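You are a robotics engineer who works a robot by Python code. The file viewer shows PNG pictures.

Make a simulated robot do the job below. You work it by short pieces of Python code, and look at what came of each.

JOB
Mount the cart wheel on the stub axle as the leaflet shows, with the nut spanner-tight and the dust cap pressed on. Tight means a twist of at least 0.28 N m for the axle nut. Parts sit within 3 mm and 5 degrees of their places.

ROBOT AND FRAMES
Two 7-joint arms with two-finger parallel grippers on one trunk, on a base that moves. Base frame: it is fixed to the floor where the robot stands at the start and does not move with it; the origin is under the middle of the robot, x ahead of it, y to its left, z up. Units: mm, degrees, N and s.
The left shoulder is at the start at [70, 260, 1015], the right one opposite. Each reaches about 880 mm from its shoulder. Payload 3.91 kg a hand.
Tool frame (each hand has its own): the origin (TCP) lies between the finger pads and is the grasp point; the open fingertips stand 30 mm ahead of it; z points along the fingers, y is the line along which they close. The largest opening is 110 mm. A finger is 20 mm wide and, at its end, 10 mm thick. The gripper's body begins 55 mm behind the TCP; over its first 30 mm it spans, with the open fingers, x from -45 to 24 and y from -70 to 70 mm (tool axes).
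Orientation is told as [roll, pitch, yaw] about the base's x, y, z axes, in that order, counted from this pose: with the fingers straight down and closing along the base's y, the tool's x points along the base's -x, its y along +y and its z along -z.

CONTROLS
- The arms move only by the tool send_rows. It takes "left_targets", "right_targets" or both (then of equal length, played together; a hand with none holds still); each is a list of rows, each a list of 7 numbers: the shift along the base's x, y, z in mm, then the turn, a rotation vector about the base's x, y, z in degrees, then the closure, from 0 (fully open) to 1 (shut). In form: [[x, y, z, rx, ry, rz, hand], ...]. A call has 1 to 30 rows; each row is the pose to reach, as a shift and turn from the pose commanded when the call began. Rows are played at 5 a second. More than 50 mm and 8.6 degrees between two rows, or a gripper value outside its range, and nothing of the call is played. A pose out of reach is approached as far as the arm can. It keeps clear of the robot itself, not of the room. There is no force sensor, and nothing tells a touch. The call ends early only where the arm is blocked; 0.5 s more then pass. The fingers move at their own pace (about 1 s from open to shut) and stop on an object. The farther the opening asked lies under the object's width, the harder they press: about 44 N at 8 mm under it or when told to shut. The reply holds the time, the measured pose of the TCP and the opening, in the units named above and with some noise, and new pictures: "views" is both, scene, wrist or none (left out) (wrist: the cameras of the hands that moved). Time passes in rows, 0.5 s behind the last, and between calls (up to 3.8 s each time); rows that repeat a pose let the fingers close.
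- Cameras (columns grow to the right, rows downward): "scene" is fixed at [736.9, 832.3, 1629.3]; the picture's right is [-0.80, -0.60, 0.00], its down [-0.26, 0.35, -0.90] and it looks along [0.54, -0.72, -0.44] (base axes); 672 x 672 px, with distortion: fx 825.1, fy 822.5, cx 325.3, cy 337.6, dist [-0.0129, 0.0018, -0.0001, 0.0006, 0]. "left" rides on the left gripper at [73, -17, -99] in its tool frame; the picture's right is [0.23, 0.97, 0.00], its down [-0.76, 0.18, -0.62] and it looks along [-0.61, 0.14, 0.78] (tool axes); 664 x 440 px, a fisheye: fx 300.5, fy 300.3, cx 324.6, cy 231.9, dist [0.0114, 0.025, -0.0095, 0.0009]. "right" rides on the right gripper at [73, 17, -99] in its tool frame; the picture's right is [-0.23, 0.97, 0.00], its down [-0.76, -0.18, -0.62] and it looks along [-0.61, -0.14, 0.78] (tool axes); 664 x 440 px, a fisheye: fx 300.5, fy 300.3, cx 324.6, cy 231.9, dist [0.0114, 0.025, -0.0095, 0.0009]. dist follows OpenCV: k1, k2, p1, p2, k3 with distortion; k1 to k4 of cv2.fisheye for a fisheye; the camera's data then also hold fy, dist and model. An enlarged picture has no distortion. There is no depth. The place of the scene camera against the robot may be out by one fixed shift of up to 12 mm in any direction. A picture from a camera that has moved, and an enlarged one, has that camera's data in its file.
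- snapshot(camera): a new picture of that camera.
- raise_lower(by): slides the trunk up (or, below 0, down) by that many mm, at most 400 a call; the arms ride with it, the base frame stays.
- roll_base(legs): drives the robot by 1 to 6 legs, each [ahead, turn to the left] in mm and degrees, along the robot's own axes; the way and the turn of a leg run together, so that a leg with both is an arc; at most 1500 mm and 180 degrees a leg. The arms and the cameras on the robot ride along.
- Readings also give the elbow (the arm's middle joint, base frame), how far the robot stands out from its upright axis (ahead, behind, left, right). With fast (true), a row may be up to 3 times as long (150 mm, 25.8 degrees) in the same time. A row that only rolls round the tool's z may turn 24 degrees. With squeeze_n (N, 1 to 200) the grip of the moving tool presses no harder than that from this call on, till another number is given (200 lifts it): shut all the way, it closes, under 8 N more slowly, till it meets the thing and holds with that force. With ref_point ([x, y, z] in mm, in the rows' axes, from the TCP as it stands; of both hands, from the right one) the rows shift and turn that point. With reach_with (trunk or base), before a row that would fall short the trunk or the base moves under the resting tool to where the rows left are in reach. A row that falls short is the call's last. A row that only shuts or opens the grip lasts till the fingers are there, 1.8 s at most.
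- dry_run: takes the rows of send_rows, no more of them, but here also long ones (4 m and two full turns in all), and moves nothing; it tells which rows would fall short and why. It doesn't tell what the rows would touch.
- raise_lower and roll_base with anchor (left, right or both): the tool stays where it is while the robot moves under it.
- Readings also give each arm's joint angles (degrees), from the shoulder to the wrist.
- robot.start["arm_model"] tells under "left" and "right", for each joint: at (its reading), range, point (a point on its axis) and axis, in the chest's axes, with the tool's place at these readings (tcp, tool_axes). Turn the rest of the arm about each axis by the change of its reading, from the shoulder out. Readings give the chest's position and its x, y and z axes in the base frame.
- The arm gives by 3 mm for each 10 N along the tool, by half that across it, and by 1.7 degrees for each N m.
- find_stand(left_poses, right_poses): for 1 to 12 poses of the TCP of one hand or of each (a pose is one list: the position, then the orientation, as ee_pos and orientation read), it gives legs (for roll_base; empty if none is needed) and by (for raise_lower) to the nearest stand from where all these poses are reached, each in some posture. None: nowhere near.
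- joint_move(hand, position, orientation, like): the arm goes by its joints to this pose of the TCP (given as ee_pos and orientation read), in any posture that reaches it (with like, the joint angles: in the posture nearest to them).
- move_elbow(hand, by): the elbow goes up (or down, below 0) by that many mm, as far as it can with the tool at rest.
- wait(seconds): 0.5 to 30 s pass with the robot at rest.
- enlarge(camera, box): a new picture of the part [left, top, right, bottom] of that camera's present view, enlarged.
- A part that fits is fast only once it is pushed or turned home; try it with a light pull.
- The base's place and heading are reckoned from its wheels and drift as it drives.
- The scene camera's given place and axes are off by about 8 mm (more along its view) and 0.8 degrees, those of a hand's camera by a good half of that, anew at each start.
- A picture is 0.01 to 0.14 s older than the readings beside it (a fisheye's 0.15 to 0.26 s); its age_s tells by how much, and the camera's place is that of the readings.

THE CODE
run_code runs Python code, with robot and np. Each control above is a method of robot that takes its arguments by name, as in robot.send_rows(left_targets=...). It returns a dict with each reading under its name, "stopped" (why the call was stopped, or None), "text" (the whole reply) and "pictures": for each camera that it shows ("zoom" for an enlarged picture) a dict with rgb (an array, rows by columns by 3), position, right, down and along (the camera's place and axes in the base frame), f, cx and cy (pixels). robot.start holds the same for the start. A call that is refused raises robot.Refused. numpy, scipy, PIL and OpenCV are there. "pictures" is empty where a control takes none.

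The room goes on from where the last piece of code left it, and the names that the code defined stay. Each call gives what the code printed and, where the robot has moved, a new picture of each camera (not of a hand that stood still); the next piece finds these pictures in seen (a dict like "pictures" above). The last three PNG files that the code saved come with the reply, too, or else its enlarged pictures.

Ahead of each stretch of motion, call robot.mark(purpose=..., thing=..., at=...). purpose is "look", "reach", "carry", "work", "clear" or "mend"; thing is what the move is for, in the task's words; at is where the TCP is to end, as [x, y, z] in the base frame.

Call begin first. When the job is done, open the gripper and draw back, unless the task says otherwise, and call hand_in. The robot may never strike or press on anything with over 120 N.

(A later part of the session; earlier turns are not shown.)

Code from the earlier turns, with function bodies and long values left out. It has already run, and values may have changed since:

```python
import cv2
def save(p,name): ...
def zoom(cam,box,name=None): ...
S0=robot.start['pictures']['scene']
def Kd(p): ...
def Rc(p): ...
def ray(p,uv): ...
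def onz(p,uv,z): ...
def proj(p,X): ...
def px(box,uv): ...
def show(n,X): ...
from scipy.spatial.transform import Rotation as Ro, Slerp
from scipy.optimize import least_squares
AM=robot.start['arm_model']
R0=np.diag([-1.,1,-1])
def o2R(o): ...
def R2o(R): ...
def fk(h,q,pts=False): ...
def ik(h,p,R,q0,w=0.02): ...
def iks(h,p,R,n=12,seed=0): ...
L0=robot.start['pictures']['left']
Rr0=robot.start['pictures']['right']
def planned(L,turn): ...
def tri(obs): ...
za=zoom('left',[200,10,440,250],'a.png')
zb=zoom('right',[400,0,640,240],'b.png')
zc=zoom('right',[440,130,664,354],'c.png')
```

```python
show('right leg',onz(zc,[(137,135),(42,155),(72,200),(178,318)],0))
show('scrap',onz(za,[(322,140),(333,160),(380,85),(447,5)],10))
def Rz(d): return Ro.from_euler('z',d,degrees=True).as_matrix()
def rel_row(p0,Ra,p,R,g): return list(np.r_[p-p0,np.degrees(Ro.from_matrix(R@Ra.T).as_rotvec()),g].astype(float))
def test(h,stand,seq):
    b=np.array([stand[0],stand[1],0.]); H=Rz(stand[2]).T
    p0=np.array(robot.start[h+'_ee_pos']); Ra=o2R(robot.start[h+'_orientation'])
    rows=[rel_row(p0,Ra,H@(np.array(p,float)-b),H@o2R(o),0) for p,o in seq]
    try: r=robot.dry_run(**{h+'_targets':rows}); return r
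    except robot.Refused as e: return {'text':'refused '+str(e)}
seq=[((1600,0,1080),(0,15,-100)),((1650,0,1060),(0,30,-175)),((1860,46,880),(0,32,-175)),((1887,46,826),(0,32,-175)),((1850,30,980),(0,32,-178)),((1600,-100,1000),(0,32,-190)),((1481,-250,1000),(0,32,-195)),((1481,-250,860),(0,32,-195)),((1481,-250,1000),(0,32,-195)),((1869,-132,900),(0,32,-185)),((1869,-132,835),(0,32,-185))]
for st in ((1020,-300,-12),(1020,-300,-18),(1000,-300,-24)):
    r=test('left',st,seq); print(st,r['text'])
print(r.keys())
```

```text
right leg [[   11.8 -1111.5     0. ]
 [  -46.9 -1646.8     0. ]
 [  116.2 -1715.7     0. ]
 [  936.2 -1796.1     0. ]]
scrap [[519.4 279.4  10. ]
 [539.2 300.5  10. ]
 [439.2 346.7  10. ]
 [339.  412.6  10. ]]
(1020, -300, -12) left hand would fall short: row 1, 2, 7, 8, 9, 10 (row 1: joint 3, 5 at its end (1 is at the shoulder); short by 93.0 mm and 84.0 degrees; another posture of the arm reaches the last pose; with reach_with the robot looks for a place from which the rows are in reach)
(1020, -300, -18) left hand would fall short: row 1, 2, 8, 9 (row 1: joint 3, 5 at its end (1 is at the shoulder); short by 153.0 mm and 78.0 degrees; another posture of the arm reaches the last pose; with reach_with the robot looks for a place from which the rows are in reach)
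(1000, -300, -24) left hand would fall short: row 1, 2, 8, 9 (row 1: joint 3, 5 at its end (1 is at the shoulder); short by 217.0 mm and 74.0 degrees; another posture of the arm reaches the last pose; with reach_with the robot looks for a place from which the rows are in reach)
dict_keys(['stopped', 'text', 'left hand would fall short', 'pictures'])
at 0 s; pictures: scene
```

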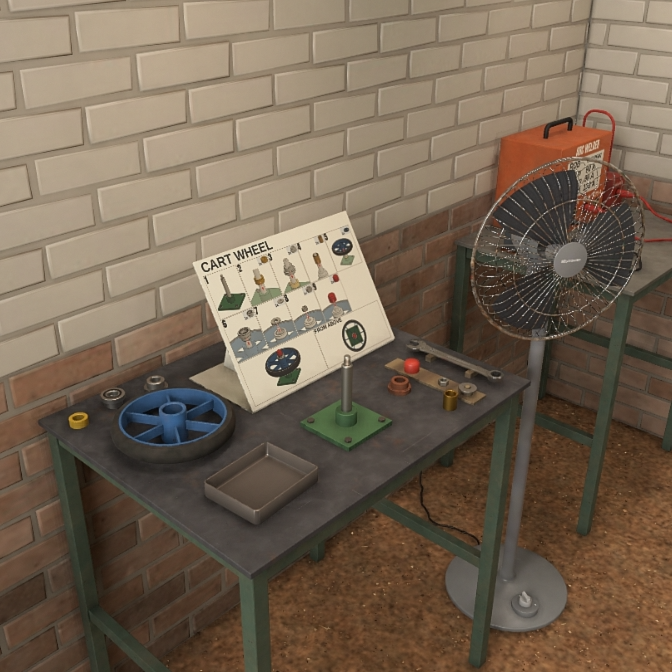

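```python
RG=np.array(AM['left']['range'],float)
def axes0(h):
    m=AM[h]; R=np.eye(3); out=[]
    for i in range(7):
        a=np.array(m['axis'][i],float); a/=np.linalg.norm(a); out.append(R@a)
        R=R@Ro.from_rotvec(a*np.radians(0-m['at'][i])).as_matrix()
    return np.round(out)
AX={h:axes0(h) for h in('left','right')}; print(AX)
def rot(a,d): return Ro.from_rotvec(np.array(a)*np.radians(d)).as_matrix()
def aik(h,p,R,phi):
    """analytic IK, chest frame. phi: swivel, 0 elbow down, +90 outward"""
    s=1 if h=='left' else -1; a=AX[h]
    S=np.array([70,260.*s,0]); W=p-R[:,2]*190; d=W-S; D=np.linalg.norm(d)
    u=np.array([31,0,-378.3]); f=np.array([-31,0,-309.6]); lu,lf=np.linalg.norm(u),np.linalg.norm(f)
    c=(D*D-lu*lu-lf*lf)/(2*lu*lf)
    if abs(c)>1: return []
    q4=np.degrees(np.arccos(c))+np.degrees(np.arctan2(31,378.3)+np.arctan2(31,309.6))
    w0=u+rot(a[3],q4)@f; n0=w0/np.linalg.norm(w0); e0=u-n0*(u@n0); e0/=np.linalg.norm(e0)
    n=d/D; dn=np.array([0,0,-1.]); dn=dn-n*(dn@n); dn/=np.linalg.norm(dn); out=np.cross(n,dn)*s
    e=dn*np.cos(np.radians(phi))+out*np.sin(np.radians(phi))
    R3=np.c_[n,e,np.cross(n,e)]@np.c_[n0,e0,np.cross(n0,e0)].T
    y,x,z=Ro.from_matrix(R3).as_euler('YXZ',degrees=True)
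    sh=[(y,x,z),(y+180,180-x,z+180)]
    Rw=(R3@rot(a[3],q4)).T@R@R0.T
    al,be,ga=Ro.from_matrix(Rw).as_euler('ZYZ',degrees=True)
    res=[]
    for y,x,z in sh:
        for A_,B_,G_ in((al,be,ga),(al+180,-be,ga+180)):
            q=np.array([y*a[0][1],x*a[1][0],z*a[2][2],q4,A_*a[4][2],B_*a[5][1],G_*a[6][2]]); q=(q+180)%360-180
            res.append((float(np.min(np.minimum(q-RG[:,0],RG[:,1]-q))),q,S+R3@u))
    return sorted(res,key=lambda r:-r[0])
p,R=fk('left',AM['left']['at'])
for phi in(130,140,150,160): print(phi,aik('left',p,R,phi)[0])
def ranges(h,stand,zc_,p,o,m=2):
    H=Rz(stand[2]).T; pp=H@(np.array(p,float)-[stand[0],stand[1],zc_]); R=H@o2R(o); out={'+':[],'-':[]}
    for phi in range(-60,200,5):
        for r in aik(h,pp,R,phi):
            if r[0]>m: out['+' if r[1][5]>0 else '-'].append((phi,int(r[1][6])))
    def runs(l):
        s=[];
        for ph,j in l:
            if s and ph-s[-1][1]<=5 and abs(j-s[-1][3])<90: s[-1][1]=ph; s[-1][3]=j
            else: s.append([ph,ph,j,j])
        return ' '.join('%d..%d(j7 %d..%d)'%tuple(x) for x in s)
    return 'j6-: '+runs(out['-'])+' | j6+: '+runs(out['+'])
for zc_ in(1015,1130,1220):
    print(zc_)
    for n,p,o in(('collar',(1887,46,826),(0,32,-175)),('inner',(1869,-132,835),(0,32,-185)),('mid',(1650,-80,1000),(0,32,-185)),('axle hi',(1481,-250,1000),(0,32,-195)),('axle lo',(1481,-250,860),(0,32,-195)),('axle hi2',(1481,-250,1000),(0,32,-220)),('axle lo2',(1481,-250,860),(0,32,-220)),('wheel',(1712,-22,880),(0,0,-180))):
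        print('  ',n,ranges('left',(1020,-300,-14),zc_,p,o))
```

```text
{'left': array([[ 0., -1.,  0.],
       [ 1.,  0.,  0.],
       [-0.,  0.,  1.],
       [-0., -1.,  0.],
       [ 1., -0.,  0.],
       [-0., -1.,  0.],
       [-0.,  0.,  1.]]), 'right': array([[ 0., -1.,  0.],
       [-1.,  0., -0.],
       [ 0.,  0., -1.],
       [-0., -1.,  0.],
       [-1.,  0., -0.],
       [-0., -1.,  0.],
       [ 0., -0., -1.]])}
130 (2.5294406490578467, array([ 150.40898569,   32.17015607, -144.47055935,   85.54866609,
          0.        ,  -85.4136566 ,   26.79085935]), array([254.80060293, 446.17136553, 274.3371098 ]))
140 (-6.109956115288014, array([-25.99145835, 153.10995612,  25.854523  ,  85.54866609,
         0.        , -80.85361681,  20.93691131]), array([245.61478172, 419.04040349, 296.54255765]))
150 (-11.825459343750367, array([-23.53970093, 158.82545934,  16.95623196,  85.54866609,
         0.        , -77.11547168,  14.44567979]), array([239.37543641, 388.2153661 , 314.5547193 ]))
160 (-17.811581975846593, array([-22.11081824, 164.81158198,   8.6113121 ,  85.54866609,
         0.        , -74.32952009,   7.38606805]), array([236.27214635, 354.63285654, 327.82630433]))
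1015
   collar j6-: -60..-15(j7 149..169) 30..135(j7 -169..-152) | j6+: -60..135(j7 -30..27)
   inner j6-: -60..-20(j7 150..169) 20..135(j7 -168..-138) | j6+: -60..135(j7 -29..41)
   mid j6-: 60..135(j7 -125..-117) | j6+: 60..135(j7 54..62)
   axle hi j6-: 80..155(j7 -84..-85) | j6+: 80..155(j7 95..94)
   axle lo j6-:  | j6+: 
   axle hi2 j6-: 60..140(j7 -114..-115) | j6+: 60..140(j7 65..64)
   axle lo2 j6-:  | j6+: 
   wheel j6-: 65..140(j7 -140..-153) | j6+: 65..140(j7 39..26)
1130
   collar j6-: -60..-15(j7 150..169) 35..140(j7 -169..-154) | j6+: -60..140(j7 -29..25)
   inner j6-: -60..-20(j7 150..169) 20..140(j7 -168..-134) | j6+: -60..140(j7 -29..45)
   mid j6-: 50..140(j7 -132..-92) | j6+: 50..140(j7 47..87)
   axle hi j6-:  | j6+: 
   axle lo j6-: 55..135(j7 -108..-42) | j6+: 55..135(j7 71..137)
   axle hi2 j6-:  | j6+: 
   axle lo2 j6-: 25..130(j7 -161..-70) | j6+: 25..130(j7 18..109)
   wheel j6-: -60..-50(j7 136..139) 50..130(j7 -148..-144) 140..145(j7 -149..-152) | j6+: -60..-50(j7 -43..-40) 50..130(j7 31..35) 140..145(j7 30..27)
1220
   collar j6-: -60..-20(j7 157..168) 55..140(j7 -169..-168) | j6+: -60..145(j7 -22..9)
   inner j6-: -60..-25(j7 153..168) 25..140(j7 -167..-138) | j6+: -60..140(j7 -26..41)
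   mid j6-: -35..-35(j7 142..142) 25..145(j7 -157..-70) | j6+: -35..-35(j7 -37..-37) 25..145(j7 22..109)
   axle hi j6-:  | j6+: 
   axle lo j6-: 0..130(j7 -165..-43) | j6+: -25..130(j7 -8..136)
   axle hi2 j6-:  | j6+: 
   axle lo2 j6-: -25..0(j7 144..168) 25..130(j7 -167..-67) | j6+: -25..130(j7 -35..112)
   wheel j6-: -60..-30(j7 139..154) 30..135(j7 -163..-145) | j6+: -60..-30(j7 -40..-25) 30..135(j7 16..34)
at 0 s; pictures: none, as the robot has not moved
```

```python
def rx(a): c,s=np.cos(a),np.sin(a); return np.array([[1,0,0],[0,c,-s],[0,s,c]])
def ry(a): c,s=np.cos(a),np.sin(a); return np.array([[c,0,s],[0,1,0],[-s,0,c]])
def rz(a): c,s=np.cos(a),np.sin(a); return np.array([[c,-s,0],[s,c,0],[0,0,1]])
def ffk(h,q):
    s=1 if h=='left' else -1; q=np.radians(q); S=np.array([69.8,260.1*s,0])
    Ra=ry(-q[0]); Rb=Ra@rx(s*q[1]); Rc_=Rb@rz(s*q[2]); E=S+Rc_@[31,0,-378.3]
    Rd=Rc_@ry(-q[3]); W5=E+Rd@[-30.9,0,-232.1]; Re=Rd@rx(s*q[4]); W6=W5+Re@[0,0,-77.5]
    Rf=Re@ry(-q[5]); Rg=Rf@rz(s*q[6]); P=W6+Rg@[0,0,-190]
    ax=np.array([[0,-1,0],s*Ra[:,0],s*Rb[:,2],-Rc_[:,1],s*Rd[:,0],-Re[:,1],s*Rf[:,2]]); pt=np.array([S,S,S,E,W5,W6,W6])
    return P,Rg@R0,ax,pt
print(ffk('left',AM['left']['at'])[0],ffk('right',AM['right']['at'])[0])
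def swivel(h,pt):
    s=1 if h=='left' else -1; n=pt[5]-pt[0]; n/=np.linalg.norm(n); dn=np.array([0,0,-1.]); dn=dn-n*(dn@n); dn/=np.linalg.norm(dn); out=np.cross(n,dn)*s; e=pt[3]-pt[0]
    return np.degrees(np.arctan2(e@out,e@dn))
def nik(h,p,R,q,it=60,pull=0.0):
    q=np.array(q,float)
    for i in range(it):
        P,B,ax,pt=ffk(h,q); e=np.r_[p-P,cv2.Rodrigues(R@B.T)[0][:,0]*200]; er=np.linalg.norm(e)
        if er<0.2 and (pull==0 or i>8): break
        J=np.r_[np.cross(ax,P-pt).T,ax.T*200]*np.pi/180
        free=np.ones(7,bool)
        for k in range(3):
            Jf=J*free; Jp=Jf.T@np.linalg.inv(Jf@Jf.T+np.eye(6)*0.02); dq=Jp@e
            if pull:
                m=np.exp(-(q-RG[:,0])/12)-np.exp(-(RG[:,1]-q)/12); dq+=(np.diag(free*1.)-Jp@Jf)@m*pull
            bad=((q<=RG[:,0]+.31)&(dq<0))|((q>=RG[:,1]-.31)&(dq>0))
            if not bad.any(): break
            free&=~bad
        dq*=min(1,15/max(1e-9,np.abs(dq).max())); q=np.clip(q+dq,RG[:,0]+.3,RG[:,1]-.3)
    return q,er
def toch(stand,zc_,p,o): H=Rz(stand[2]).T; return H@(np.array(p,float)-[stand[0],stand[1],zc_]),H@o2R(o)
def family(h,stand,zc_,p,o,n=40):
    pp,R=toch(stand,zc_,p,o); rs=np.random.RandomState(1); L=[]
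    for i in range(n):
        q,e=nik(h,pp,R,RG[:,0]+rs.rand(7)*(RG[:,1]-RG[:,0]))
        if e<.5: L.append((swivel(h,ffk(h,q)[3]),np.min(np.minimum(q-RG[:,0],RG[:,1]-q)),q))
    if not L: return 'none'
    b=max(L,key=lambda x:x[1]); return 'sw %s best m%d sw%d %s'%(sorted(set(int(round(x[0]/10)*10) for x in L)),b[1],b[0],b[2].round().astype(int))
for zc_ in(1015,1150,1280):
    print(zc_)
    for n,p,o in(('collar',(1887,46,826),(0,32,-175)),('inner',(1869,-132,835),(0,32,-185)),('mid',(1650,-80,1000),(0,32,-185)),('axle hi',(1481,-250,1000),(0,32,-195)),('axle lo',(1481,-250,860),(0,32,-195)),('axle hi2',(1481,-250,1000),(0,32,-220)),('axle lo2',(1481,-250,860),(0,32,-220)),('wheel',(1712,-22,880),(0,0,-180))):
        print('  ',n,family('left',(1020,-300,-14),zc_,p,o))
```

```text
[542.07288243 324.51350124  83.79689502] [ 569.7961026  -274.24526194   62.72259454]
1015
   collar sw [-160, -150, -130, -40, -30, -20, 0, 30, 110, 130, 140, 150] best m35 sw-33 [ 71  13  18  41  48 -75 127]
   inner sw [-160, -150, -80, -20, -10, 0, 10, 90, 120, 130, 150] best m26 sw-10 [ 63   4   0  57  41 -88 144]
   mid sw [-150, -140, 110, 120, 130, 140] best m11 sw122 [-36 135  52 112 -69   5 -19]
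   axle hi sw [120, 140, 170] best m6 sw144 [ 153   21 -118  137  -58    9   21]
   axle lo sw [170] best m0 sw169 [ 146   -2 -147  144  -32  -22   29]
   axle hi2 sw [100, 110, 130, 150, 160] best m6 sw126 [ 145   34 -110  138  -58    8   -9]
   axle lo2 none
   wheel sw [-160, -130, 140, 150] best m8 sw141 [ 122   34 -136   68  -75   34  -48]
1150
   collar sw [-160, -150, -110, -40, -30, -20, 30, 40, 80, 140, 150, 160] best m33 sw-39 [ 62  11  31  36  32 -59 135]
   inner sw [-160, -150, -70, -30, -20, 0, 110, 120, 130, 140, 150] best m36 sw124 [  86   26 -106   45  -47   -7  -59]
   mid sw [-150, 100, 110, 120, 130, 140, 150] best m13 sw123 [-53 131  52 119 -63 -14 -16]
   axle hi sw [170] best m0 sw169 [ 147   -2 -147  144  -31  -22   28]
   axle lo sw [140, 160] best m3 sw160 [ 115   -2 -143  139  -54  -43   39]
   axle hi2 none
   axle lo2 sw [20, 30, 40, 50, 70, 110, 130, 140, 150] best m5 sw143 [ 112   20 -141  139  -36  -46  -17]
   wheel sw [-160, -120, 120, 130, 150] best m12 sw132 [ 103   39 -121   68  -72   18  -47]
1280
   collar none
   inner sw [-170, -150, -140, -130, -120, -100, -70, -50, -40, -30, -10, 10, 80, 150, 170] best m20 sw-45 [ 57   1  27  23  20 -42 148]
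   mid sw [-150, -30, 0, 10, 20, 40, 100, 110, 130, 140, 150] best m18 sw111 [  92   54 -104  115  -66  -33  -26]
   axle hi sw [140, 160] best m2 sw162 [ 118   -3 -145  139  -50  -42   38]
   axle lo sw [-10, 20, 50, 120, 130, 150] best m20 sw47 [  21   30  -68  123   36  -91 -147]
   axle hi2 sw [50, 70, 110, 120, 130, 140, 150] best m4 sw144 [ 114   19 -142  139  -35  -44  -16]
   axle lo2 sw [-30, -20, -10, 10, 70, 80, 90, 110, 130, 140] best m20 sw91 [ 54  40 -87 123 -55 -57 -58]
   wheel sw [-160, -110, 0, 120, 130, 150] best m18 sw132 [  84   37 -112   57  -66   10  -53]
at 0 s; pictures: none, as the robot has not moved
```

```python
zf=zoom('scene',[455,140,672,357])
rim=[(370,52),(588,240),(270,620),(48,390),(93,240),(200,110),(500,103),(560,395),(450,545),(110,552)]
V=ray(zf,rim); o=np.array(zf['position'])
def ff(x):
    n=np.array([np.cos(x[3])*np.cos(x[4]),np.sin(x[3])*np.cos(x[4]),np.sin(x[4])]); c=x[:3]
    P=o+V*(((c-o)@n)/(V@n))[:,None]; return np.linalg.norm(P-c,axis=1)-200
for a0,e0 in((180,0),(90,40),(150,10)):
    s=least_squares(ff,[1340,-830,1020,np.radians(a0),np.radians(e0)]); print(s.x[:3].round(),np.degrees(s.x[3:]).round(),np.abs(s.fun).max().round(1))
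    c=s.x[:3]
    for k in(0.9,0.95,1.0,1.05): print('   R',200*k,(o+(c-o)*k).round())
for z in (1000,1020,1040): show('hub',onz(zf,(357,371),z))
print(tri([(S0,(524,599)),(Rr0,(257.5,226.5))]), tri([(S0,(524,599)),(L0,(88,171))]))
zd=zoom('right',[0,190,340,440],'a.png'); ze=zoom('left',[0,140,200,380],'b.png')
```

```text
[1317. -775. 1030.] [141.   2.] 4.2
   R 180.0 [1259. -615. 1090.]
   R 190.0 [1288. -695. 1060.]
   R 200.0 [1317. -775. 1030.]
   R 210.0 [1346. -856. 1000.]
[1336. -772. 1038.] [74. 30.] 3.9
   R 180.0 [1276. -612. 1097.]
   R 190.0 [1306. -692. 1068.]
   R 200.0 [1336. -772. 1038.]
   R 210.0 [1366. -853. 1009.]
[1317. -775. 1030.] [141.   2.] 4.2
   R 180.0 [1259. -615. 1090.]
   R 190.0 [1288. -695. 1060.]
   R 200.0 [1317. -775. 1030.]
   R 210.0 [1346. -856. 1000.]
hub [1309.1 -826.6 1000. ]
hub [1290.9 -773.9 1020. ]
hub [1272.7 -721.2 1040. ]
(array([1279.19965225, -777.01665862,   61.16224935]), [19.18, 19.18]) (array([1317.03328521, -855.66149446,  -19.5617681 ]), [17.76, 17.76])
at 0 s; pictures: a.png, b.png
```

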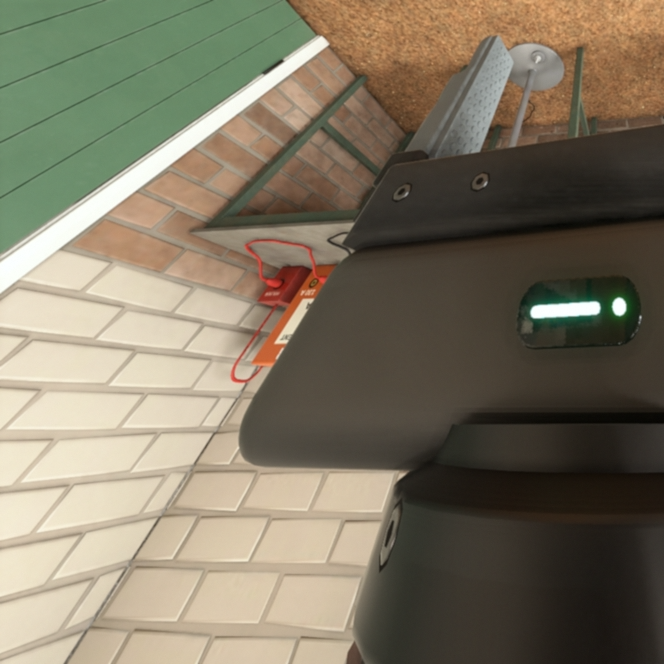

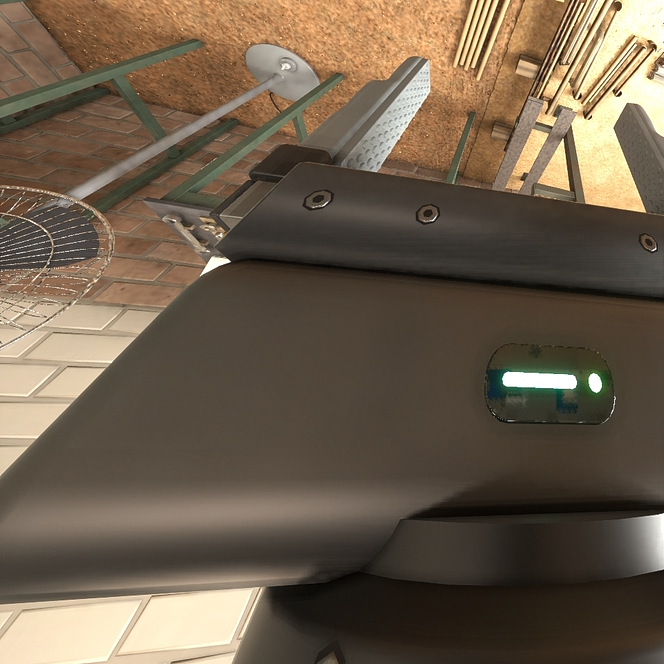

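```python
def tool(yaw,tilt=0,az=None):
    """vertical tool at this yaw, then leaned by tilt so that the fingers point toward azimuth az (default: camera side)"""
    R=Rz(yaw)@R0
    if az is None: az=yaw+180
    a=np.radians(az); return Ro.from_rotvec(np.array([np.sin(a),-np.cos(a),0])*np.radians(tilt)).as_matrix()@R
def best(h,stand,zc_,p,R,q0):
    H=Rz(stand[2]).T; q,e=nik(h,H@(np.array(p,float)-[stand[0],stand[1],zc_]),H@R,q0,it=45,pull=12)
    return q,e,np.min(np.minimum(q-RG[:,0],RG[:,1]-q))
keys=[('collar',(1887,46,826),tool(-175,32)),('inner',(1869,-132,835),tool(-185,32)),('outer',(1892,-42,835),tool(-180,32)),
('axhi',(1490,-239,990),tool(-250,32)),('axlo',(1490,-239,860),tool(-250,32)),('wheel',(1712,-22,880),tool(-180,0)),('wheelhi',(1712,-22,1050),tool(-180,0)),('axvhi',(1492,-250,1050),tool(-200,0)),('axv',(1492,-250,950),tool(-200,0)),
('sleeve',(1364,-416,840),tool(-220,0)),('cap',(1501,-500,840),tool(-220,0)),('spanner',(1500,-588,835),tool(-186,0))]
q0=np.array([110,30,-125,90,-60,10,-30.])
for st in((1020,-300,-5),(1020,-300,-15),(1020,-300,-25),(1050,-300,-5)):
    for zc_ in(1015,1100,1180):
        out=[]
        for n,p,R in keys:
            q,e,m=best('left',st,zc_,p,R,q0); out.append('%s %s'%(n,('%d'%m) if e<1.5 else 'X%d'%e))
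        print(st,zc_,' '.join(out))
```

```text
(1020, -300, -5) 1015 collar X4 inner 17 outer X4 axhi 20 axlo 15 wheel 9 wheelhi X27 axvhi 16 axv 19 sleeve 8 cap X19 spanner X93
(1020, -300, -5) 1100 collar X7 inner 17 outer X7 axhi 15 axlo 16 wheel 14 wheelhi X5 axvhi 19 axv 21 sleeve 6 cap X16 spanner X102
(1020, -300, -5) 1180 collar X21 inner X3 outer X19 axhi 15 axlo 22 wheel 17 wheelhi 8 axvhi 20 axv 22 sleeve 4 cap X22 spanner X119
(1020, -300, -15) 1015 collar 22 inner 24 outer 22 axhi 11 axlo 5 wheel 8 wheelhi X20 axvhi 14 axv 18 sleeve 17 cap 9 spanner X28
(1020, -300, -15) 1100 collar 23 inner 25 outer 24 axhi 6 axlo 7 wheel 13 wheelhi 2 axvhi 17 axv 20 sleeve 15 cap 8 spanner X23
(1020, -300, -15) 1180 collar 23 inner 25 outer 23 axhi 5 axlo 13 wheel 19 wheelhi 8 axvhi 19 axv 21 sleeve 13 cap 7 spanner X33
(1020, -300, -25) 1015 collar 22 inner 24 outer 23 axhi 2 axlo X11 wheel 3 wheelhi X38 axvhi 11 axv 15 sleeve 17 cap 20 spanner 7
(1020, -300, -25) 1100 collar 23 inner 25 outer 24 axhi X8 axlo X3 wheel 9 wheelhi X4 axvhi 14 axv 11 sleeve 18 cap 22 spanner 7
(1020, -300, -25) 1180 collar 24 inner 25 outer 24 axhi X10 axlo 5 wheel 16 wheelhi 2 axvhi 12 axv 11 sleeve 21 cap 21 spanner 6
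(1050, -300, -5) 1015 collar 21 inner 24 outer 22 axhi 14 axlo 9 wheel 12 wheelhi X15 axvhi 16 axv 20 sleeve 7 cap X13 spanner X90
(1050, -300, -5) 1100 collar 22 inner 25 outer 22 axhi 9 axlo 11 wheel 16 wheelhi 5 axvhi 19 axv 21 sleeve 4 cap X23 spanner X79
(1050, -300, -5) 1180 collar 16 inner 24 outer 18 axhi 9 axlo 16 wheel 19 wheelhi 11 axvhi 21 axv 22 sleeve 2 cap X13 spanner X106
at 0 s; pictures: none, as the robot has not moved
```

```python
def at(p,R,d=20): return np.array(p,float)-R[:,2]*d
for st,zc_ in(((1020,-305,-16),1100),((1020,-305,-19),1100),((1020,-305,-19),1160),((1020,-330,-16),1130),((1010,-320,-20),1130)):
    out=[]
    K=[('collar',(1898,46,808),tool(-175,32)),('outer',(1903,-42,818),tool(-180,32))]
    for yw in(-160,-240,-260,-280): K+=[('hi%d'%yw,(1492,-250,970),tool(yw,32)),('lo',(1492,-250,842),tool(yw,32))]
    K+=[('wh',(1712,-22,960),tool(-180,0)),('axvhi',(1492,-250,1025),tool(-200,0)),('cap',(1501,-500,820),tool(-200,0)),('sp',(1500,-588,815),tool(-186,0)),('sp10',(1500,-588,815),tool(-186,10,-96)),('spmid',(1446,-580,815),tool(-186,10,-96)),('spup',(1500,-560,950),tool(-186,10,-96))]
    for n,p,R in K:
        q,e,m=best('left',st,zc_,at(p,R),R,q0); out.append('%s %s'%(n,('%d'%m) if e<1.5 else 'X%d'%e))
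    print(st,zc_,' | '.join(out))
```

```text
(1020, -305, -16) 1100 collar 23 | outer 24 | hi-160 6 | lo 7 | hi-240 1 | lo 3 | hi-260 8 | lo 9 | hi-280 16 | lo 17 | wh 7 | axvhi 17 | cap 11 | sp X17 | sp10 4 | spmid 6 | spup 10
(1020, -305, -19) 1100 collar 23 | outer 24 | hi-160 3 | lo 4 | hi-240 X2 | lo 0 | hi-260 5 | lo 7 | hi-280 13 | lo 14 | wh 5 | axvhi 16 | cap 15 | sp X3 | sp10 9 | spmid 10 | spup 14
(1020, -305, -19) 1160 collar 24 | outer 24 | hi-160 2 | lo 7 | hi-240 X5 | lo 5 | hi-260 4 | lo 11 | hi-280 12 | lo 18 | wh 9 | axvhi 18 | cap 14 | sp X5 | sp10 8 | spmid 9 | spup 14
(1020, -330, -16) 1130 collar 23 | outer 24 | hi-160 1 | lo 6 | hi-240 0 | lo 4 | hi-260 6 | lo 10 | hi-280 14 | lo 18 | wh 8 | axvhi 17 | cap 14 | sp X1 | sp10 9 | spmid 10 | spup 15
(1010, -320, -20) 1130 collar 23 | outer 24 | hi-160 0 | lo 5 | hi-240 X3 | lo 2 | hi-260 5 | lo 9 | hi-280 13 | lo 16 | wh 6 | axvhi 16 | cap 18 | sp 3 | sp10 13 | spmid 13 | spup 18
at 0 s; pictures: none, as the robot has not moved
```

```python
from scipy.interpolate import PchipInterpolator
r=robot.snapshot(camera='left'); print(r['text'])
ps=[robot.snapshot(camera='left') for i in range(8)]
print(np.array([np.r_[p['pictures']['left']['position'],p['pictures']['left']['along']*1000] for p in ps]).std(0), ps[0].keys())
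cmd={h:[np.array(robot.start[h+'_ee_pos'],float),o2R(robot.start[h+'_orientation']),0.0] for h in('left','right')}
def ang(A,B): return np.degrees(Ro.from_matrix(A@B.T).magnitude())
def plan(h,way,step=42,astep=8.0,n=None,ease=True):
    """way: list of (p,R or None,g or None). smooth path through them from the commanded pose; returns absolute poses"""
    P=[cmd[h][0]];Rs=[cmd[h][1]];G=[cmd[h][2]]
    for w in way:
        P.append(np.array(w[0],float)); Rs.append(Rs[-1] if len(w)<2 or w[1] is None else w[1]); G.append(G[-1] if len(w)<3 or w[2] is None else w[2])
    P=np.array(P); t=np.r_[0,np.cumsum([max(np.linalg.norm(P[i+1]-P[i])/step,ang(Rs[i+1],Rs[i])/astep,1e-3) for i in range(len(P)-1)])]
    fp=PchipInterpolator(t,P); fr=Slerp(t,Ro.from_matrix(np.array(Rs)))
    u=np.linspace(0,t[-1],600); Pu=fp(u); Ru=fr(u)
    ds=np.maximum(np.linalg.norm(np.diff(Pu,axis=0),axis=1)/step,np.degrees((Ru[1:]*Ru[:-1].inv()).magnitude())/astep); s=np.r_[0,np.cumsum(ds+1e-9)]
    if n is None: n=max(1,int(np.ceil(s[-1]+(1.0 if ease and s[-1]>1 else 0)-1e-3)))
    wts=np.ones(n)
    if ease and n>=3: wts[0]=.6; wts[-1]=.4
    k=np.interp(np.cumsum(wts)/wts.sum()*s[-1],s,u); k=np.clip(k,0,t[-1])
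    return [(fp(x),fr(x).as_matrix(),float(np.interp(x,t,G))) for x in k]
def rows_of(h,poses): return [rel_row(cmd[h][0],cmd[h][1],p,R,g) for p,R,g in poses]
last=robot.start
def brief(r,h='left'):
    print('t',r.get('time_s'),'stopped',r['stopped'],'| pos',r[h+'_ee_pos'],'ori',r[h+'_orientation'],'w',r[h+'_width'],'\n q',r[h+'_joint angles'],'elbow',r[h+'_elbow'],'chest',r.get('chest position'))
    print(' meas-cmd',(np.array(r[h+'_ee_pos'])-cmd[h][0]).round(2),np.degrees(Ro.from_matrix(o2R(r[h+'_orientation'])@cmd[h][1].T).as_rotvec()).round(2))
def play(poses,h='left',other=None,quiet=False,**kw):
    global last
    for i in range(0,len(poses),30):
        a={h+'_targets':rows_of(h,poses[i:i+30])}
        if other: a['right_targets']=rows_of('right',other[i:i+30])
        r=robot.send_rows(**a,**kw); last=r
        cmd[h]=list(poses[i:i+30][-1])
        if other: cmd['right']=list(other[i:i+30][-1])
        if r['stopped'] or 'short' in r['text']:
            print(r['text']); break
    if not quiet: brief(r,h)
    return r
def dry(poses,h='left'):
    k=max(1,int(np.ceil(len(poses)/30))); ps=poses[::-1][::k][::-1]
    t=robot.dry_run(**{h+'_targets':rows_of(h,ps)})['text']; print('dry',len(poses),'rows:',t); return t
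# same motion relative to the trunk as after a 120 mm rise with the hands anchored
dz=np.array([0,0,-120.])
pl=plan('left',[(np.array([544,325,1098])+dz,tool(0)),(np.array([530,350,1090])+dz,tool(-80,14,15)),(np.array([510,385,1080])+dz,tool(-160,32,20))]); dry(pl)
pr=plan('right',[(np.array([570,-275,1077])+dz,tool(0)),(np.array([400,-470,1060])+dz,tool(-20)),(np.array([150,-570,1040])+dz,tool(-50))]); dry(pr,'right')
```

```text
taken
[5.68434189e-14 5.68434189e-14 2.27373675e-13 1.13686838e-13
 2.84217094e-14 0.00000000e+00] dict_keys(['stopped', 'text', 'taken', 'pictures'])
dry 25 rows: every row is in reach
dry 17 rows: right hand would fall short: row 11, 12, 13, 14, 15, 16, 17 (row 11: joint 3, 5 at its end (1 is at the shoulder); short by 41.0 mm and 5.0 degrees; another posture of the arm reaches the last pose; with reach_with the robot looks for a place from which the rows are in reach)
at 0 s; pictures: scene
```

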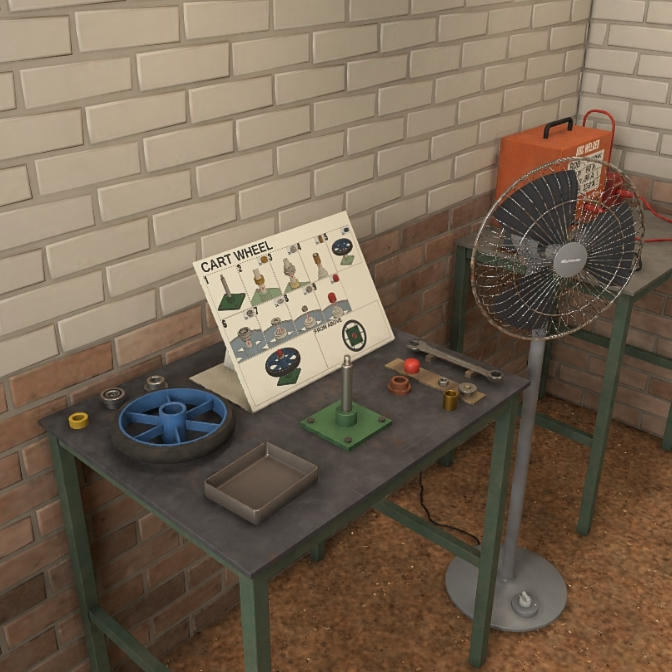

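```python
FC=np.array([1313,-797,1022.]); FN=np.array([np.cos(np.radians(141)),np.sin(np.radians(141)),0])
_u=np.cross(FN,[0,0,1.]); FP=np.array([FC+FN*s*65*np.sqrt(max(0,1-(r/205)**2))+r*(np.cos(a)*_u+np.sin(a)*np.array([0,0,1.])) for s in(1,-1) for r in(0,60,110,150,180,198,205) for a in np.linspace(0,6.28,48)])
def armpts(h,q,stand,zc_):
    P,B,ax,pt=ffk(h,q); ch=[pt[0],pt[3],pt[4],pt[5],P]; X=np.concatenate([np.linspace(ch[i],ch[i+1],8) for i in range(4)])
    return X@Rz(stand[2]).T+[stand[0],stand[1],zc_]
def fand(X): return np.min(np.linalg.norm(X[:,None]-FP[None],axis=2))
ST=(1020,-325,-17)
for p,R in(((180,-480,800),tool(-50)),((120,-520,850),tool(-60)),((120,-500,900),tool(-60,25,120)),((200,-330,780),tool(-30,15,170)),((150,-420,720),tool(-50,10,120)),((60,-520,800),tool(-80,15,90))):
    pr=plan('right',[(np.array([570,-275,1077])+dz,tool(0)),(np.array([370,-420,980])+dz,None),(np.array(p)+dz,R)])
    q=np.array(AM['right']['at'])
    for a,b,g in pr: q,e=nik('right',a-[0,0,1015],b,q,it=12,pull=2)
    X=armpts('right',q,ST,1135); print(p,q.round(),round(e,1),'elbow',X[7].round(),'tcp',X[-1].round(),'fan',fand(X).round()); dry(pr,'right')
```

```text
(180, -480, 800) [-22. 117. -42. 143. -24. -24. 171.] 0.0 elbow [ 984. -949. 1267.] tcp [1052. -837.  800.] fan 127.0
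dry 17 rows: right hand would fall short: row 13, 14, 15, 16, 17 (row 13: joint 3, 4, 5 at its end (1 is at the shoulder); short by 28.0 mm and 5.0 degrees; another posture of the arm reaches the last pose; with reach_with the robot looks for a place from which the rows are in reach)
(120, -520, 850) [ -7. 129. -73. 144.  -7. -15. 162.] 0.0 elbow [ 952. -904. 1346.] tcp [ 983. -857.  850.] fan 202.0
dry 18 rows: right hand would fall short: row 12, 13, 14, 15, 16, 17, 18 (row 12: joint 3, 5 at its end (1 is at the shoulder); short by 9.0 mm and 2.0 degrees; another posture of the arm reaches the last pose; with reach_with the robot looks for a place from which the rows are in reach)
(120, -500, 900) [ 65. 117. -76. 135. -81.  27. 169.] 0.0 elbow [ 786. -892. 1204.] tcp [ 989. -838.  900.] fan 172.0
dry 19 rows: right hand would fall short: row 13, 14, 15, 16, 17, 18, 19 (row 13: joint 3, 5 at its end (1 is at the shoulder); short by 28.0 mm and 6.0 degrees; another posture of the arm reaches the last pose; with reach_with the robot looks for a place from which the rows are in reach)
(200, -330, 780) [ 102.   71. -147.  144.  -50.  -15.  172.] 54.6 elbow [1044. -972. 1138.] tcp [1106. -720.  765.] fan 63.0
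dry 18 rows: right hand would fall short: row 13, 14, 15, 16, 17, 18 (row 13: joint 3, 4, 7 at its end (1 is at the shoulder); short by 6.0 mm and 1.0 degrees; the last pose is in reach with the trunk moved by 50.0 mm; with reach_with the robot looks for a place from which the rows are in reach)
(150, -420, 720) [  65.   91. -119.  138.  -47.  -26.  172.] 1.6 elbow [ 911. -960. 1113.] tcp [1040. -771.  720.] fan 135.0
dry 19 rows: right hand would fall short: row 13, 14, 15, 16, 17, 18, 19 (row 13: joint 3, 4, 7 at its end (1 is at the shoulder); short by 28.0 mm and 4.0 degrees; another posture of the arm reaches the last pose; with reach_with the robot looks for a place from which the rows are in reach)
(60, -520, 800) [  67.  127. -109.  131.  -52.    2.  168.] 0.0 elbow [ 734. -844. 1206.] tcp [ 925. -840.  800.] fan 267.0
dry 21 rows: right hand would fall short: row 13, 14, 15, 16, 17, 18, 19, 20, 21 (row 13: joint 3, 5 at its end (1 is at the shoulder); short by 32.0 mm and 7.0 degrees; another posture of the arm reaches the last pose; with reach_with the robot looks for a place from which the rows are in reach)
at 0 s; pictures: scene
```

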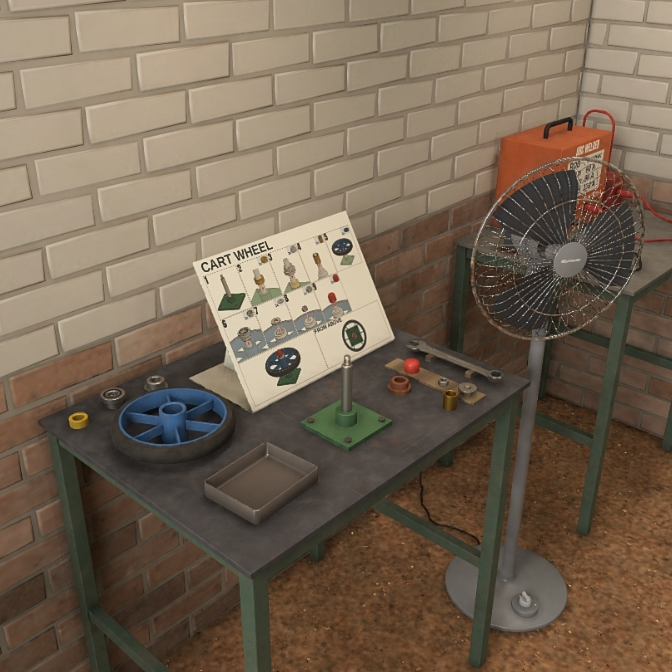

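```python
CAMT={}
for h in('left','right'):
    p=robot.start['pictures'][h]; Rt=o2R(robot.start[h+'_orientation']); CAMT[h]=(Rt.T@(np.array(p['position'])-robot.start[h+'_ee_pos']),Rt.T@Rc(p)); print(h,CAMT[h][0].round(2),CAMT[h][1].T.round(3))
def campic(h,P,R,base=None):
    b=dict(base or robot.start['pictures'][h]); b['position']=P+R@CAMT[h][0]; M=R@CAMT[h][1]; b['right'],b['down'],b['along']=M.T; return b
def rpose(q):
    P,B,ax,pt=ffk('right',q); H=Rz(ST[2]); return H@P+[ST[0],ST[1],1135],H@B
def cost(q):
    P,B=rpose(q); c=campic('right',P,B); uv=proj(c,[1492,-250,920]); X=armpts('right',q,ST,1135)
    m=np.minimum(q-RG[:,0],RG[:,1]-q); loc=ffk('right',q)[0]
    return np.r_[(uv-[335,130])/[60,25],max(0,930-c['position'][2])/10,max(0,(P+B[:,2]*30)[0]-1180)/10,max(0,170-fand(X))/10,np.maximum(0,8-m)/2,(q-[-35,12,0,125,0,0,q[6]])/[60,25,30,60,60,80,1],q[6]/200,max(0,loc[1]+270)/15]
sols=[]
for j7 in(0,80,-80,150,-150):
    s=least_squares(cost,[-45,12,0,130,0,10,j7],bounds=(RG[:,0],RG[:,1])); q=s.x; P,B=rpose(q); c=campic('right',P,B); sols.append(q)
    print(round(s.cost,2),q.round(),'tcp',P.round(),'loc',ffk('right',q)[0].round(),'z',B[:,2].round(2),'cam',c['position'].round(),proj(c,[1492,-250,920]).round(),'fan',fand(armpts('right',q,ST,1135)).round(),'elbow',ffk('right',q)[3][3].round())
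```

```text
left [  74.57  -17.68 -100.86] [[ 0.229  0.974 -0.   ]
 [-0.762  0.179 -0.623]
 [-0.606  0.143  0.782]]
right [  74.    17.2 -100.2] [[-0.228  0.974  0.   ]
 [-0.761 -0.178 -0.624]
 [-0.607 -0.142  0.782]]
1.21 [ -57.   33.   24.  136.  -30.   43. -117.] tcp [1147. -645.  903.] loc [ 215. -268. -232.] z [0.77 0.6  0.23] cam [1095. -756.  929.] [329. 134.] fan 170.0 elbow [-177. -475. -192.]
1.69 [-58.  35.  24. 131. -41.  55. 164.] tcp [1105. -631.  893.] loc [ 171. -268. -242.] z [0.63 0.71 0.3 ] cam [1005. -698.  929.] [314. 130.] fan 212.0 elbow [-173. -486. -185.]
1.21 [ -57.   33.   24.  136.  -30.   43. -117.] tcp [1147. -645.  903.] loc [ 215. -268. -232.] z [0.77 0.6  0.23] cam [1095. -756.  929.] [329. 134.] fan 170.0 elbow [-177. -475. -192.]
1.69 [-58.  35.  24. 131. -41.  55. 164.] tcp [1105. -631.  893.] loc [ 171. -268. -242.] z [0.63 0.71 0.3 ] cam [1005. -698.  929.] [314. 130.] fan 212.0 elbow [-173. -486. -185.]
1.21 [ -57.   33.   24.  136.  -30.   43. -117.] tcp [1147. -645.  903.] loc [ 215. -268. -232.] z [0.77 0.6  0.23] cam [1095. -756.  929.] [329. 134.] fan 170.0 elbow [-177. -475. -192.]
at 0 s; pictures: none, as the robot has not moved
```

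```python
def drive_path(legs):
    x=np.zeros(3); out=[x.copy()]
    for L,t in legs:
        for i in range(40):
            th=np.radians(x[2]+t/80); x=x+[L/40*np.cos(th),L/40*np.sin(th),t/40]; out.append(x.copy())
    return np.array(out)
pipes=np.linspace([506,148],[1090,22],60)
def mk(v): return [[v[0],v[1]],[v[2],v[3]],[v[4],-17-v[1]-v[3]]]
def cst(v):
    X=drive_path(mk(v)); d=np.min(np.linalg.norm(X[:,None,:2]-pipes[None],axis=2))
    return np.r_[X[-1,:2]-[1020,-325],max(0,325-d),(v-[90,-24,500,9,480])/[30,10,200,5,200]]
v=least_squares(cst,[90,-24,500,9,480]).x; LEGS=np.round(mk(v),1).tolist(); X=drive_path(LEGS); print(LEGS,X[-1],np.min(np.linalg.norm(X[:,None,:2]-pipes[None],axis=2)))
qR=sols[1]; P,B,_,_=ffk('right',qR); P=P+[0,0,1135]
robot.mark(purpose='clear',thing='right arm, out of the way of the fan',at=P.round().tolist())
r=robot.raise_lower(by=120,anchor='both'); print(r['text'])
try:
    r=robot.joint_move(hand='right',position=P.tolist(),orientation=R2o(B).tolist(),like=qR.tolist()); print(r['text'])
except robot.Refused as e: print('refused',e)
last=r
```

```text
[[81.0, -28.6], [539.5, 15.9], [454.0, -4.4]] [1019.52638446 -326.15927504  -17.1       ] 325.1731836892005
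time_s: 2.4
left_ee_pos: [543.5, 325.0, 1097.6]
left_orientation: [0.0, -0.2, 0.0]
left_width: 110.0
left_joint angles: [139.0, 29.2, -134.4, 91.1, -73.7, 40.8, 141.2]
left_elbow: [308.3, 423.0, 1375.9]
right_ee_pos: [570.5, -274.9, 1075.9]
right_orientation: [0.0, 0.0, -0.1]
right_width: 109.7
right_joint angles: [132.2, 23.5, -129.2, 85.6, -74.0, 39.3, 144.3]
right_elbow: [344.2, -391.0, 1354.3]
trunk travel left (down, up): [-645.0, 295.0]
robot x, y, heading: [1.4, 2.5, -0.0]
stands out: [624.0, 284.0, 509.0, 472.0]
chest position: [0.2, 0.5, 1132.3]
chest axes: [[1.0, 0.0, -0.0002], [0.0, 1.0, 0.0], [0.0002, 0.0, 1.0]]
refused it found no way there; nothing moved
at 2 s; pictures: scene
```

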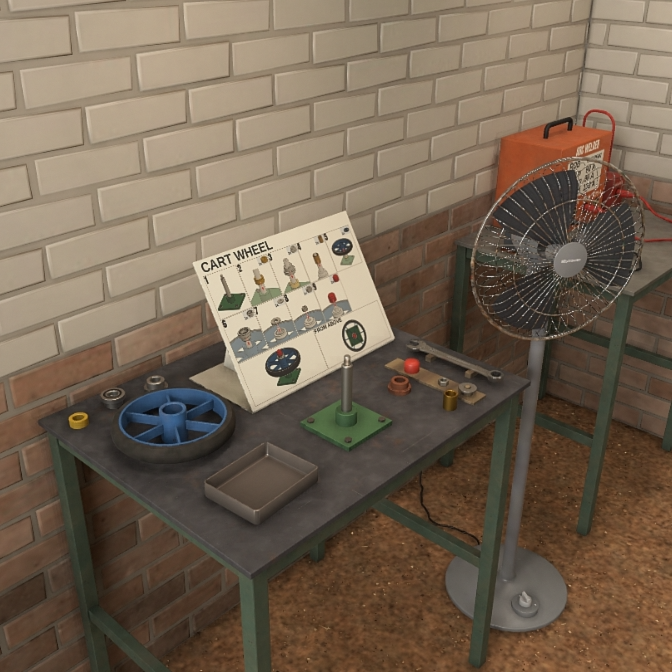

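```python
qa=np.array(last['right_joint angles'])
def dev(qa,qb):
    X=np.array([ffk('right',qa+(qb-qa)*t)[0] for t in np.linspace(0,1,25)]); a,b=X[0],X[-1]; d=(b-a)/np.linalg.norm(b-a); s=np.clip((X-a)@d,0,np.linalg.norm(b-a))
    return np.linalg.norm(X-a-s[:,None]*d,axis=1).max(), min(a[2],b[2])-X[:,2].min(), X
for qb in (sols[1],sols[0],np.array([-30,15,0,120,0,-20,130.]),np.array([-30,15,0,90,0,-50,130.]),np.array([-20,15,0,60,0,-30,130.])):
    d,s,X=dev(qa,qb); print(qb.round(),round(d),round(s),X[::4].round().tolist())
for h in('left','right'): cmd[h]=[np.array(last[h+'_ee_pos'],float),o2R(last[h+'_orientation']),0.0]
pr=plan('right',[((430,-250,1000),tool(0,10,30)),(P,B)]); dry(pr,'right')
```

```text
[-58.  35.  24. 131. -41.  55. 164.] 257 8 [[570.0, -274.0, -55.0], [474.0, -121.0, -207.0], [363.0, -33.0, -239.0], [310.0, -25.0, -222.0], [288.0, -85.0, -225.0], [244.0, -178.0, -246.0], [171.0, -268.0, -242.0]]
[ -57.   33.   24.  136.  -30.   43. -117.] 276 6 [[570.0, -274.0, -55.0], [477.0, -113.0, -209.0], [366.0, -15.0, -236.0], [319.0, -2.0, -210.0], [311.0, -65.0, -208.0], [281.0, -169.0, -232.0], [215.0, -268.0, -232.0]]
[-30.  15.   0. 120.   0. -20. 130.] 405 0 [[570.0, -274.0, -55.0], [535.0, -103.0, -204.0], [458.0, 43.0, -251.0], [434.0, 108.0, -224.0], [480.0, 58.0, -225.0], [503.0, -99.0, -316.0], [399.0, -316.0, -433.0]]
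[-30.  15.   0.  90.   0. -50. 130.] 393 0 [[570.0, -274.0, -55.0], [580.0, -116.0, -200.0], [554.0, 18.0, -277.0], [560.0, 63.0, -321.0], [573.0, -15.0, -422.0], [476.0, -192.0, -589.0], [203.0, -404.0, -695.0]]
[-20.  15.   0.  60.   0. -30. 130.] 380 0 [[570.0, -274.0, -55.0], [603.0, -122.0, -176.0], [612.0, -6.0, -251.0], [639.0, 17.0, -324.0], [642.0, -73.0, -465.0], [511.0, -250.0, -664.0], [186.0, -448.0, -787.0]]
dry 21 rows: right hand would fall short: row 4, 5, 6, 7, 8, 9, 10, 11, 12, 13, 14, 15, 16, 17, 18, 19, 20, 21 (row 4: joint 5, 7 at its end (1 is at the shoulder); short by 18.0 mm and 1.0 degrees; another posture of the arm reaches the last pose; with reach_with the robot looks for a place from which the rows are in reach)
at 2 s; pictures: scene
```

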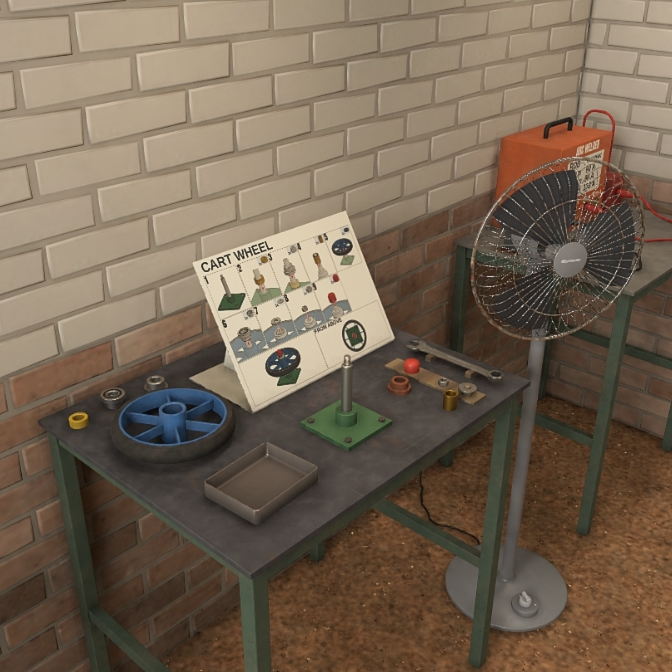

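```python
def cost2(q): 
    d,s,X=dev(qa,q); return np.r_[cost(q),max(0,d-165)/8,max(0,s-30)/8]
res=[]
for j7 in(140,60,-60):
    s=least_squares(cost2,[-50,45,20,130,-30,45,j7],bounds=(RG[:,0],RG[:,1])); q=s.x; P,B=rpose(q); c=campic('right',P,B); res.append((s.cost,q))
    print(round(s.cost,2),q.round(),'dev',round(dev(qa,q)[0]),'tcp',P.round(),'loc',ffk('right',q)[0].round(),'z',B[:,2].round(2),'cam',c['position'].round(),proj(c,[1492,-250,920]).round(),'fan',fand(armpts('right',q,ST,1135)).round(),'elbow',ffk('right',q)[3][3].round())
qR=min(res,key=lambda x:x[0])[1]
P,B,_,_=ffk('right',qR); P=P+[0,0,1133]
robot.mark(purpose='clear',thing='right arm, out of the way of the fan',at=P.round().tolist())
try:
    r=robot.joint_move(hand='right',position=P.tolist(),orientation=R2o(B).tolist(),like=qR.tolist()); print(r['text']); last=r
except robot.Refused as e: print('refused',e)
```

```text
7.98 [-38.  71. -12. 127. -25.  53. 164.] dev 178 tcp [1126. -619.  865.] loc [ 187. -250. -270.] z [0.27 0.95 0.14] cam [1067. -715.  920.] [438. 132.] fan 163.0 elbow [  13. -615. -122.]
7.98 [-38.  71. -12. 127. -25.  53. 164.] dev 178 tcp [1126. -619.  865.] loc [ 187. -250. -270.] z [0.27 0.95 0.14] cam [1067. -715.  920.] [438. 132.] fan 163.0 elbow [  13. -615. -122.]
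8.58 [ -30.   71.  -25.  124.  -11.   59. -164.] dev 178 tcp [1149. -624.  875.] loc [ 210. -248. -260.] z [0.33 0.9  0.28] cam [1111. -735.  919.] [425. 116.] fan 161.0 elbow [  26. -613. -134.]
time_s: 8.3
left_ee_pos: [543.8, 325.1, 1098.3]
left_orientation: [-0.1, -0.3, 0.0]
left_width: 110.0
left_joint angles: [138.8, 29.2, -134.4, 91.2, -73.5, 40.6, 141.3]
left_elbow: [309.6, 424.0, 1377.1]
right_ee_pos: [187.5, -249.6, 862.8]
right_orientation: [102.7, 51.8, 11.5]
right_width: 109.7
right_joint angles: [-37.4, 71.0, -12.4, 127.1, -24.8, 53.2, 163.9]
right_elbow: [16.3, -617.0, 1010.6]
trunk travel left (down, up): [-645.0, 295.0]
robot x, y, heading: [1.4, 2.5, -0.0]
stands out: [596.0, 284.0, 509.0, 697.0]
chest position: [0.1, -0.4, 1133.7]
chest axes: [[1.0, 0.0, -0.0001], [0.0, 1.0, 0.0], [0.0001, 0.0, 1.0]]
at 8 s; pictures: scene, right
```

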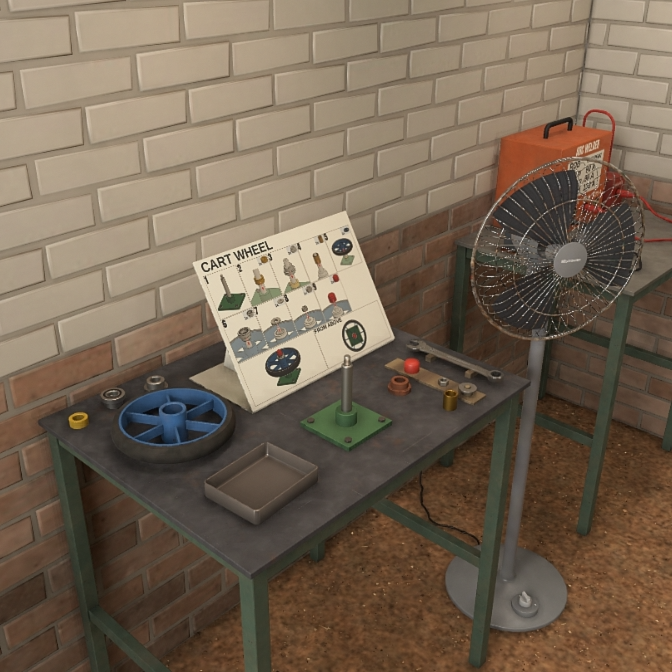

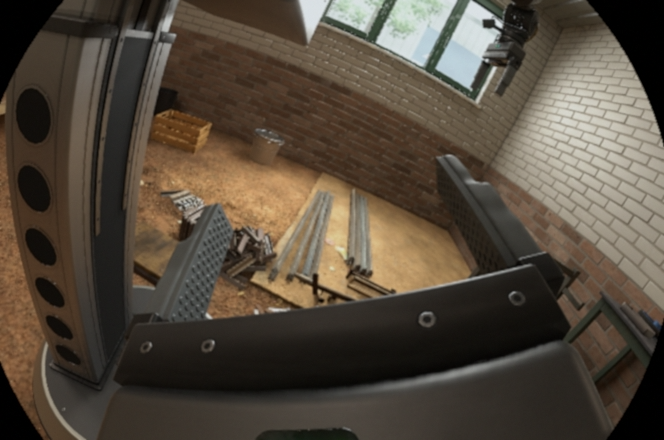

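```python
zg=zoom('right',[455,0,565,110],'a.png')
print(zg['f'],np.linalg.norm(zg['position']-np.array(last['left_ee_pos'])))
X=drive_path(LEGS); print(min(fand(armpts('right',last['right_joint angles'],x,1134)) for x in X))
robot.mark(purpose='reach',thing='spacer collar on the bench',at=[1635,-175,1098])
r=robot.roll_base(legs=LEGS); print(r['text']); last=r
```

```text
787.2 804.9627693253893
162.89681765597763
time_s: 15.6
left_ee_pos: [1635.5, -174.2, 1099.5]
left_orientation: [0.0, -0.2, -17.0]
left_width: 110.0
left_joint angles: [138.8, 29.3, -134.3, 91.2, -73.7, 40.5, 141.3]
left_elbow: [1443.4, -9.1, 1377.1]
right_ee_pos: [1129.1, -619.6, 863.2]
right_orientation: [103.1, 52.1, -5.2]
right_width: 109.7
right_joint angles: [-37.4, 70.8, -12.6, 126.9, -24.9, 53.4, 163.9]
right_elbow: [856.1, -917.9, 1011.2]
trunk travel left (down, up): [-644.0, 296.0]
robot x, y, heading: [1019.7, -325.5, -17.2]
stands out: [596.0, 284.0, 509.0, 697.0]
chest position: [1022.9, -325.9, 1135.3]
chest axes: [[0.9562, -0.2925, -0.001], [0.2925, 0.9563, 0.0], [0.0009, -0.0003, 1.0]]
at 16 s; pictures: scene, right, left, a.png
```

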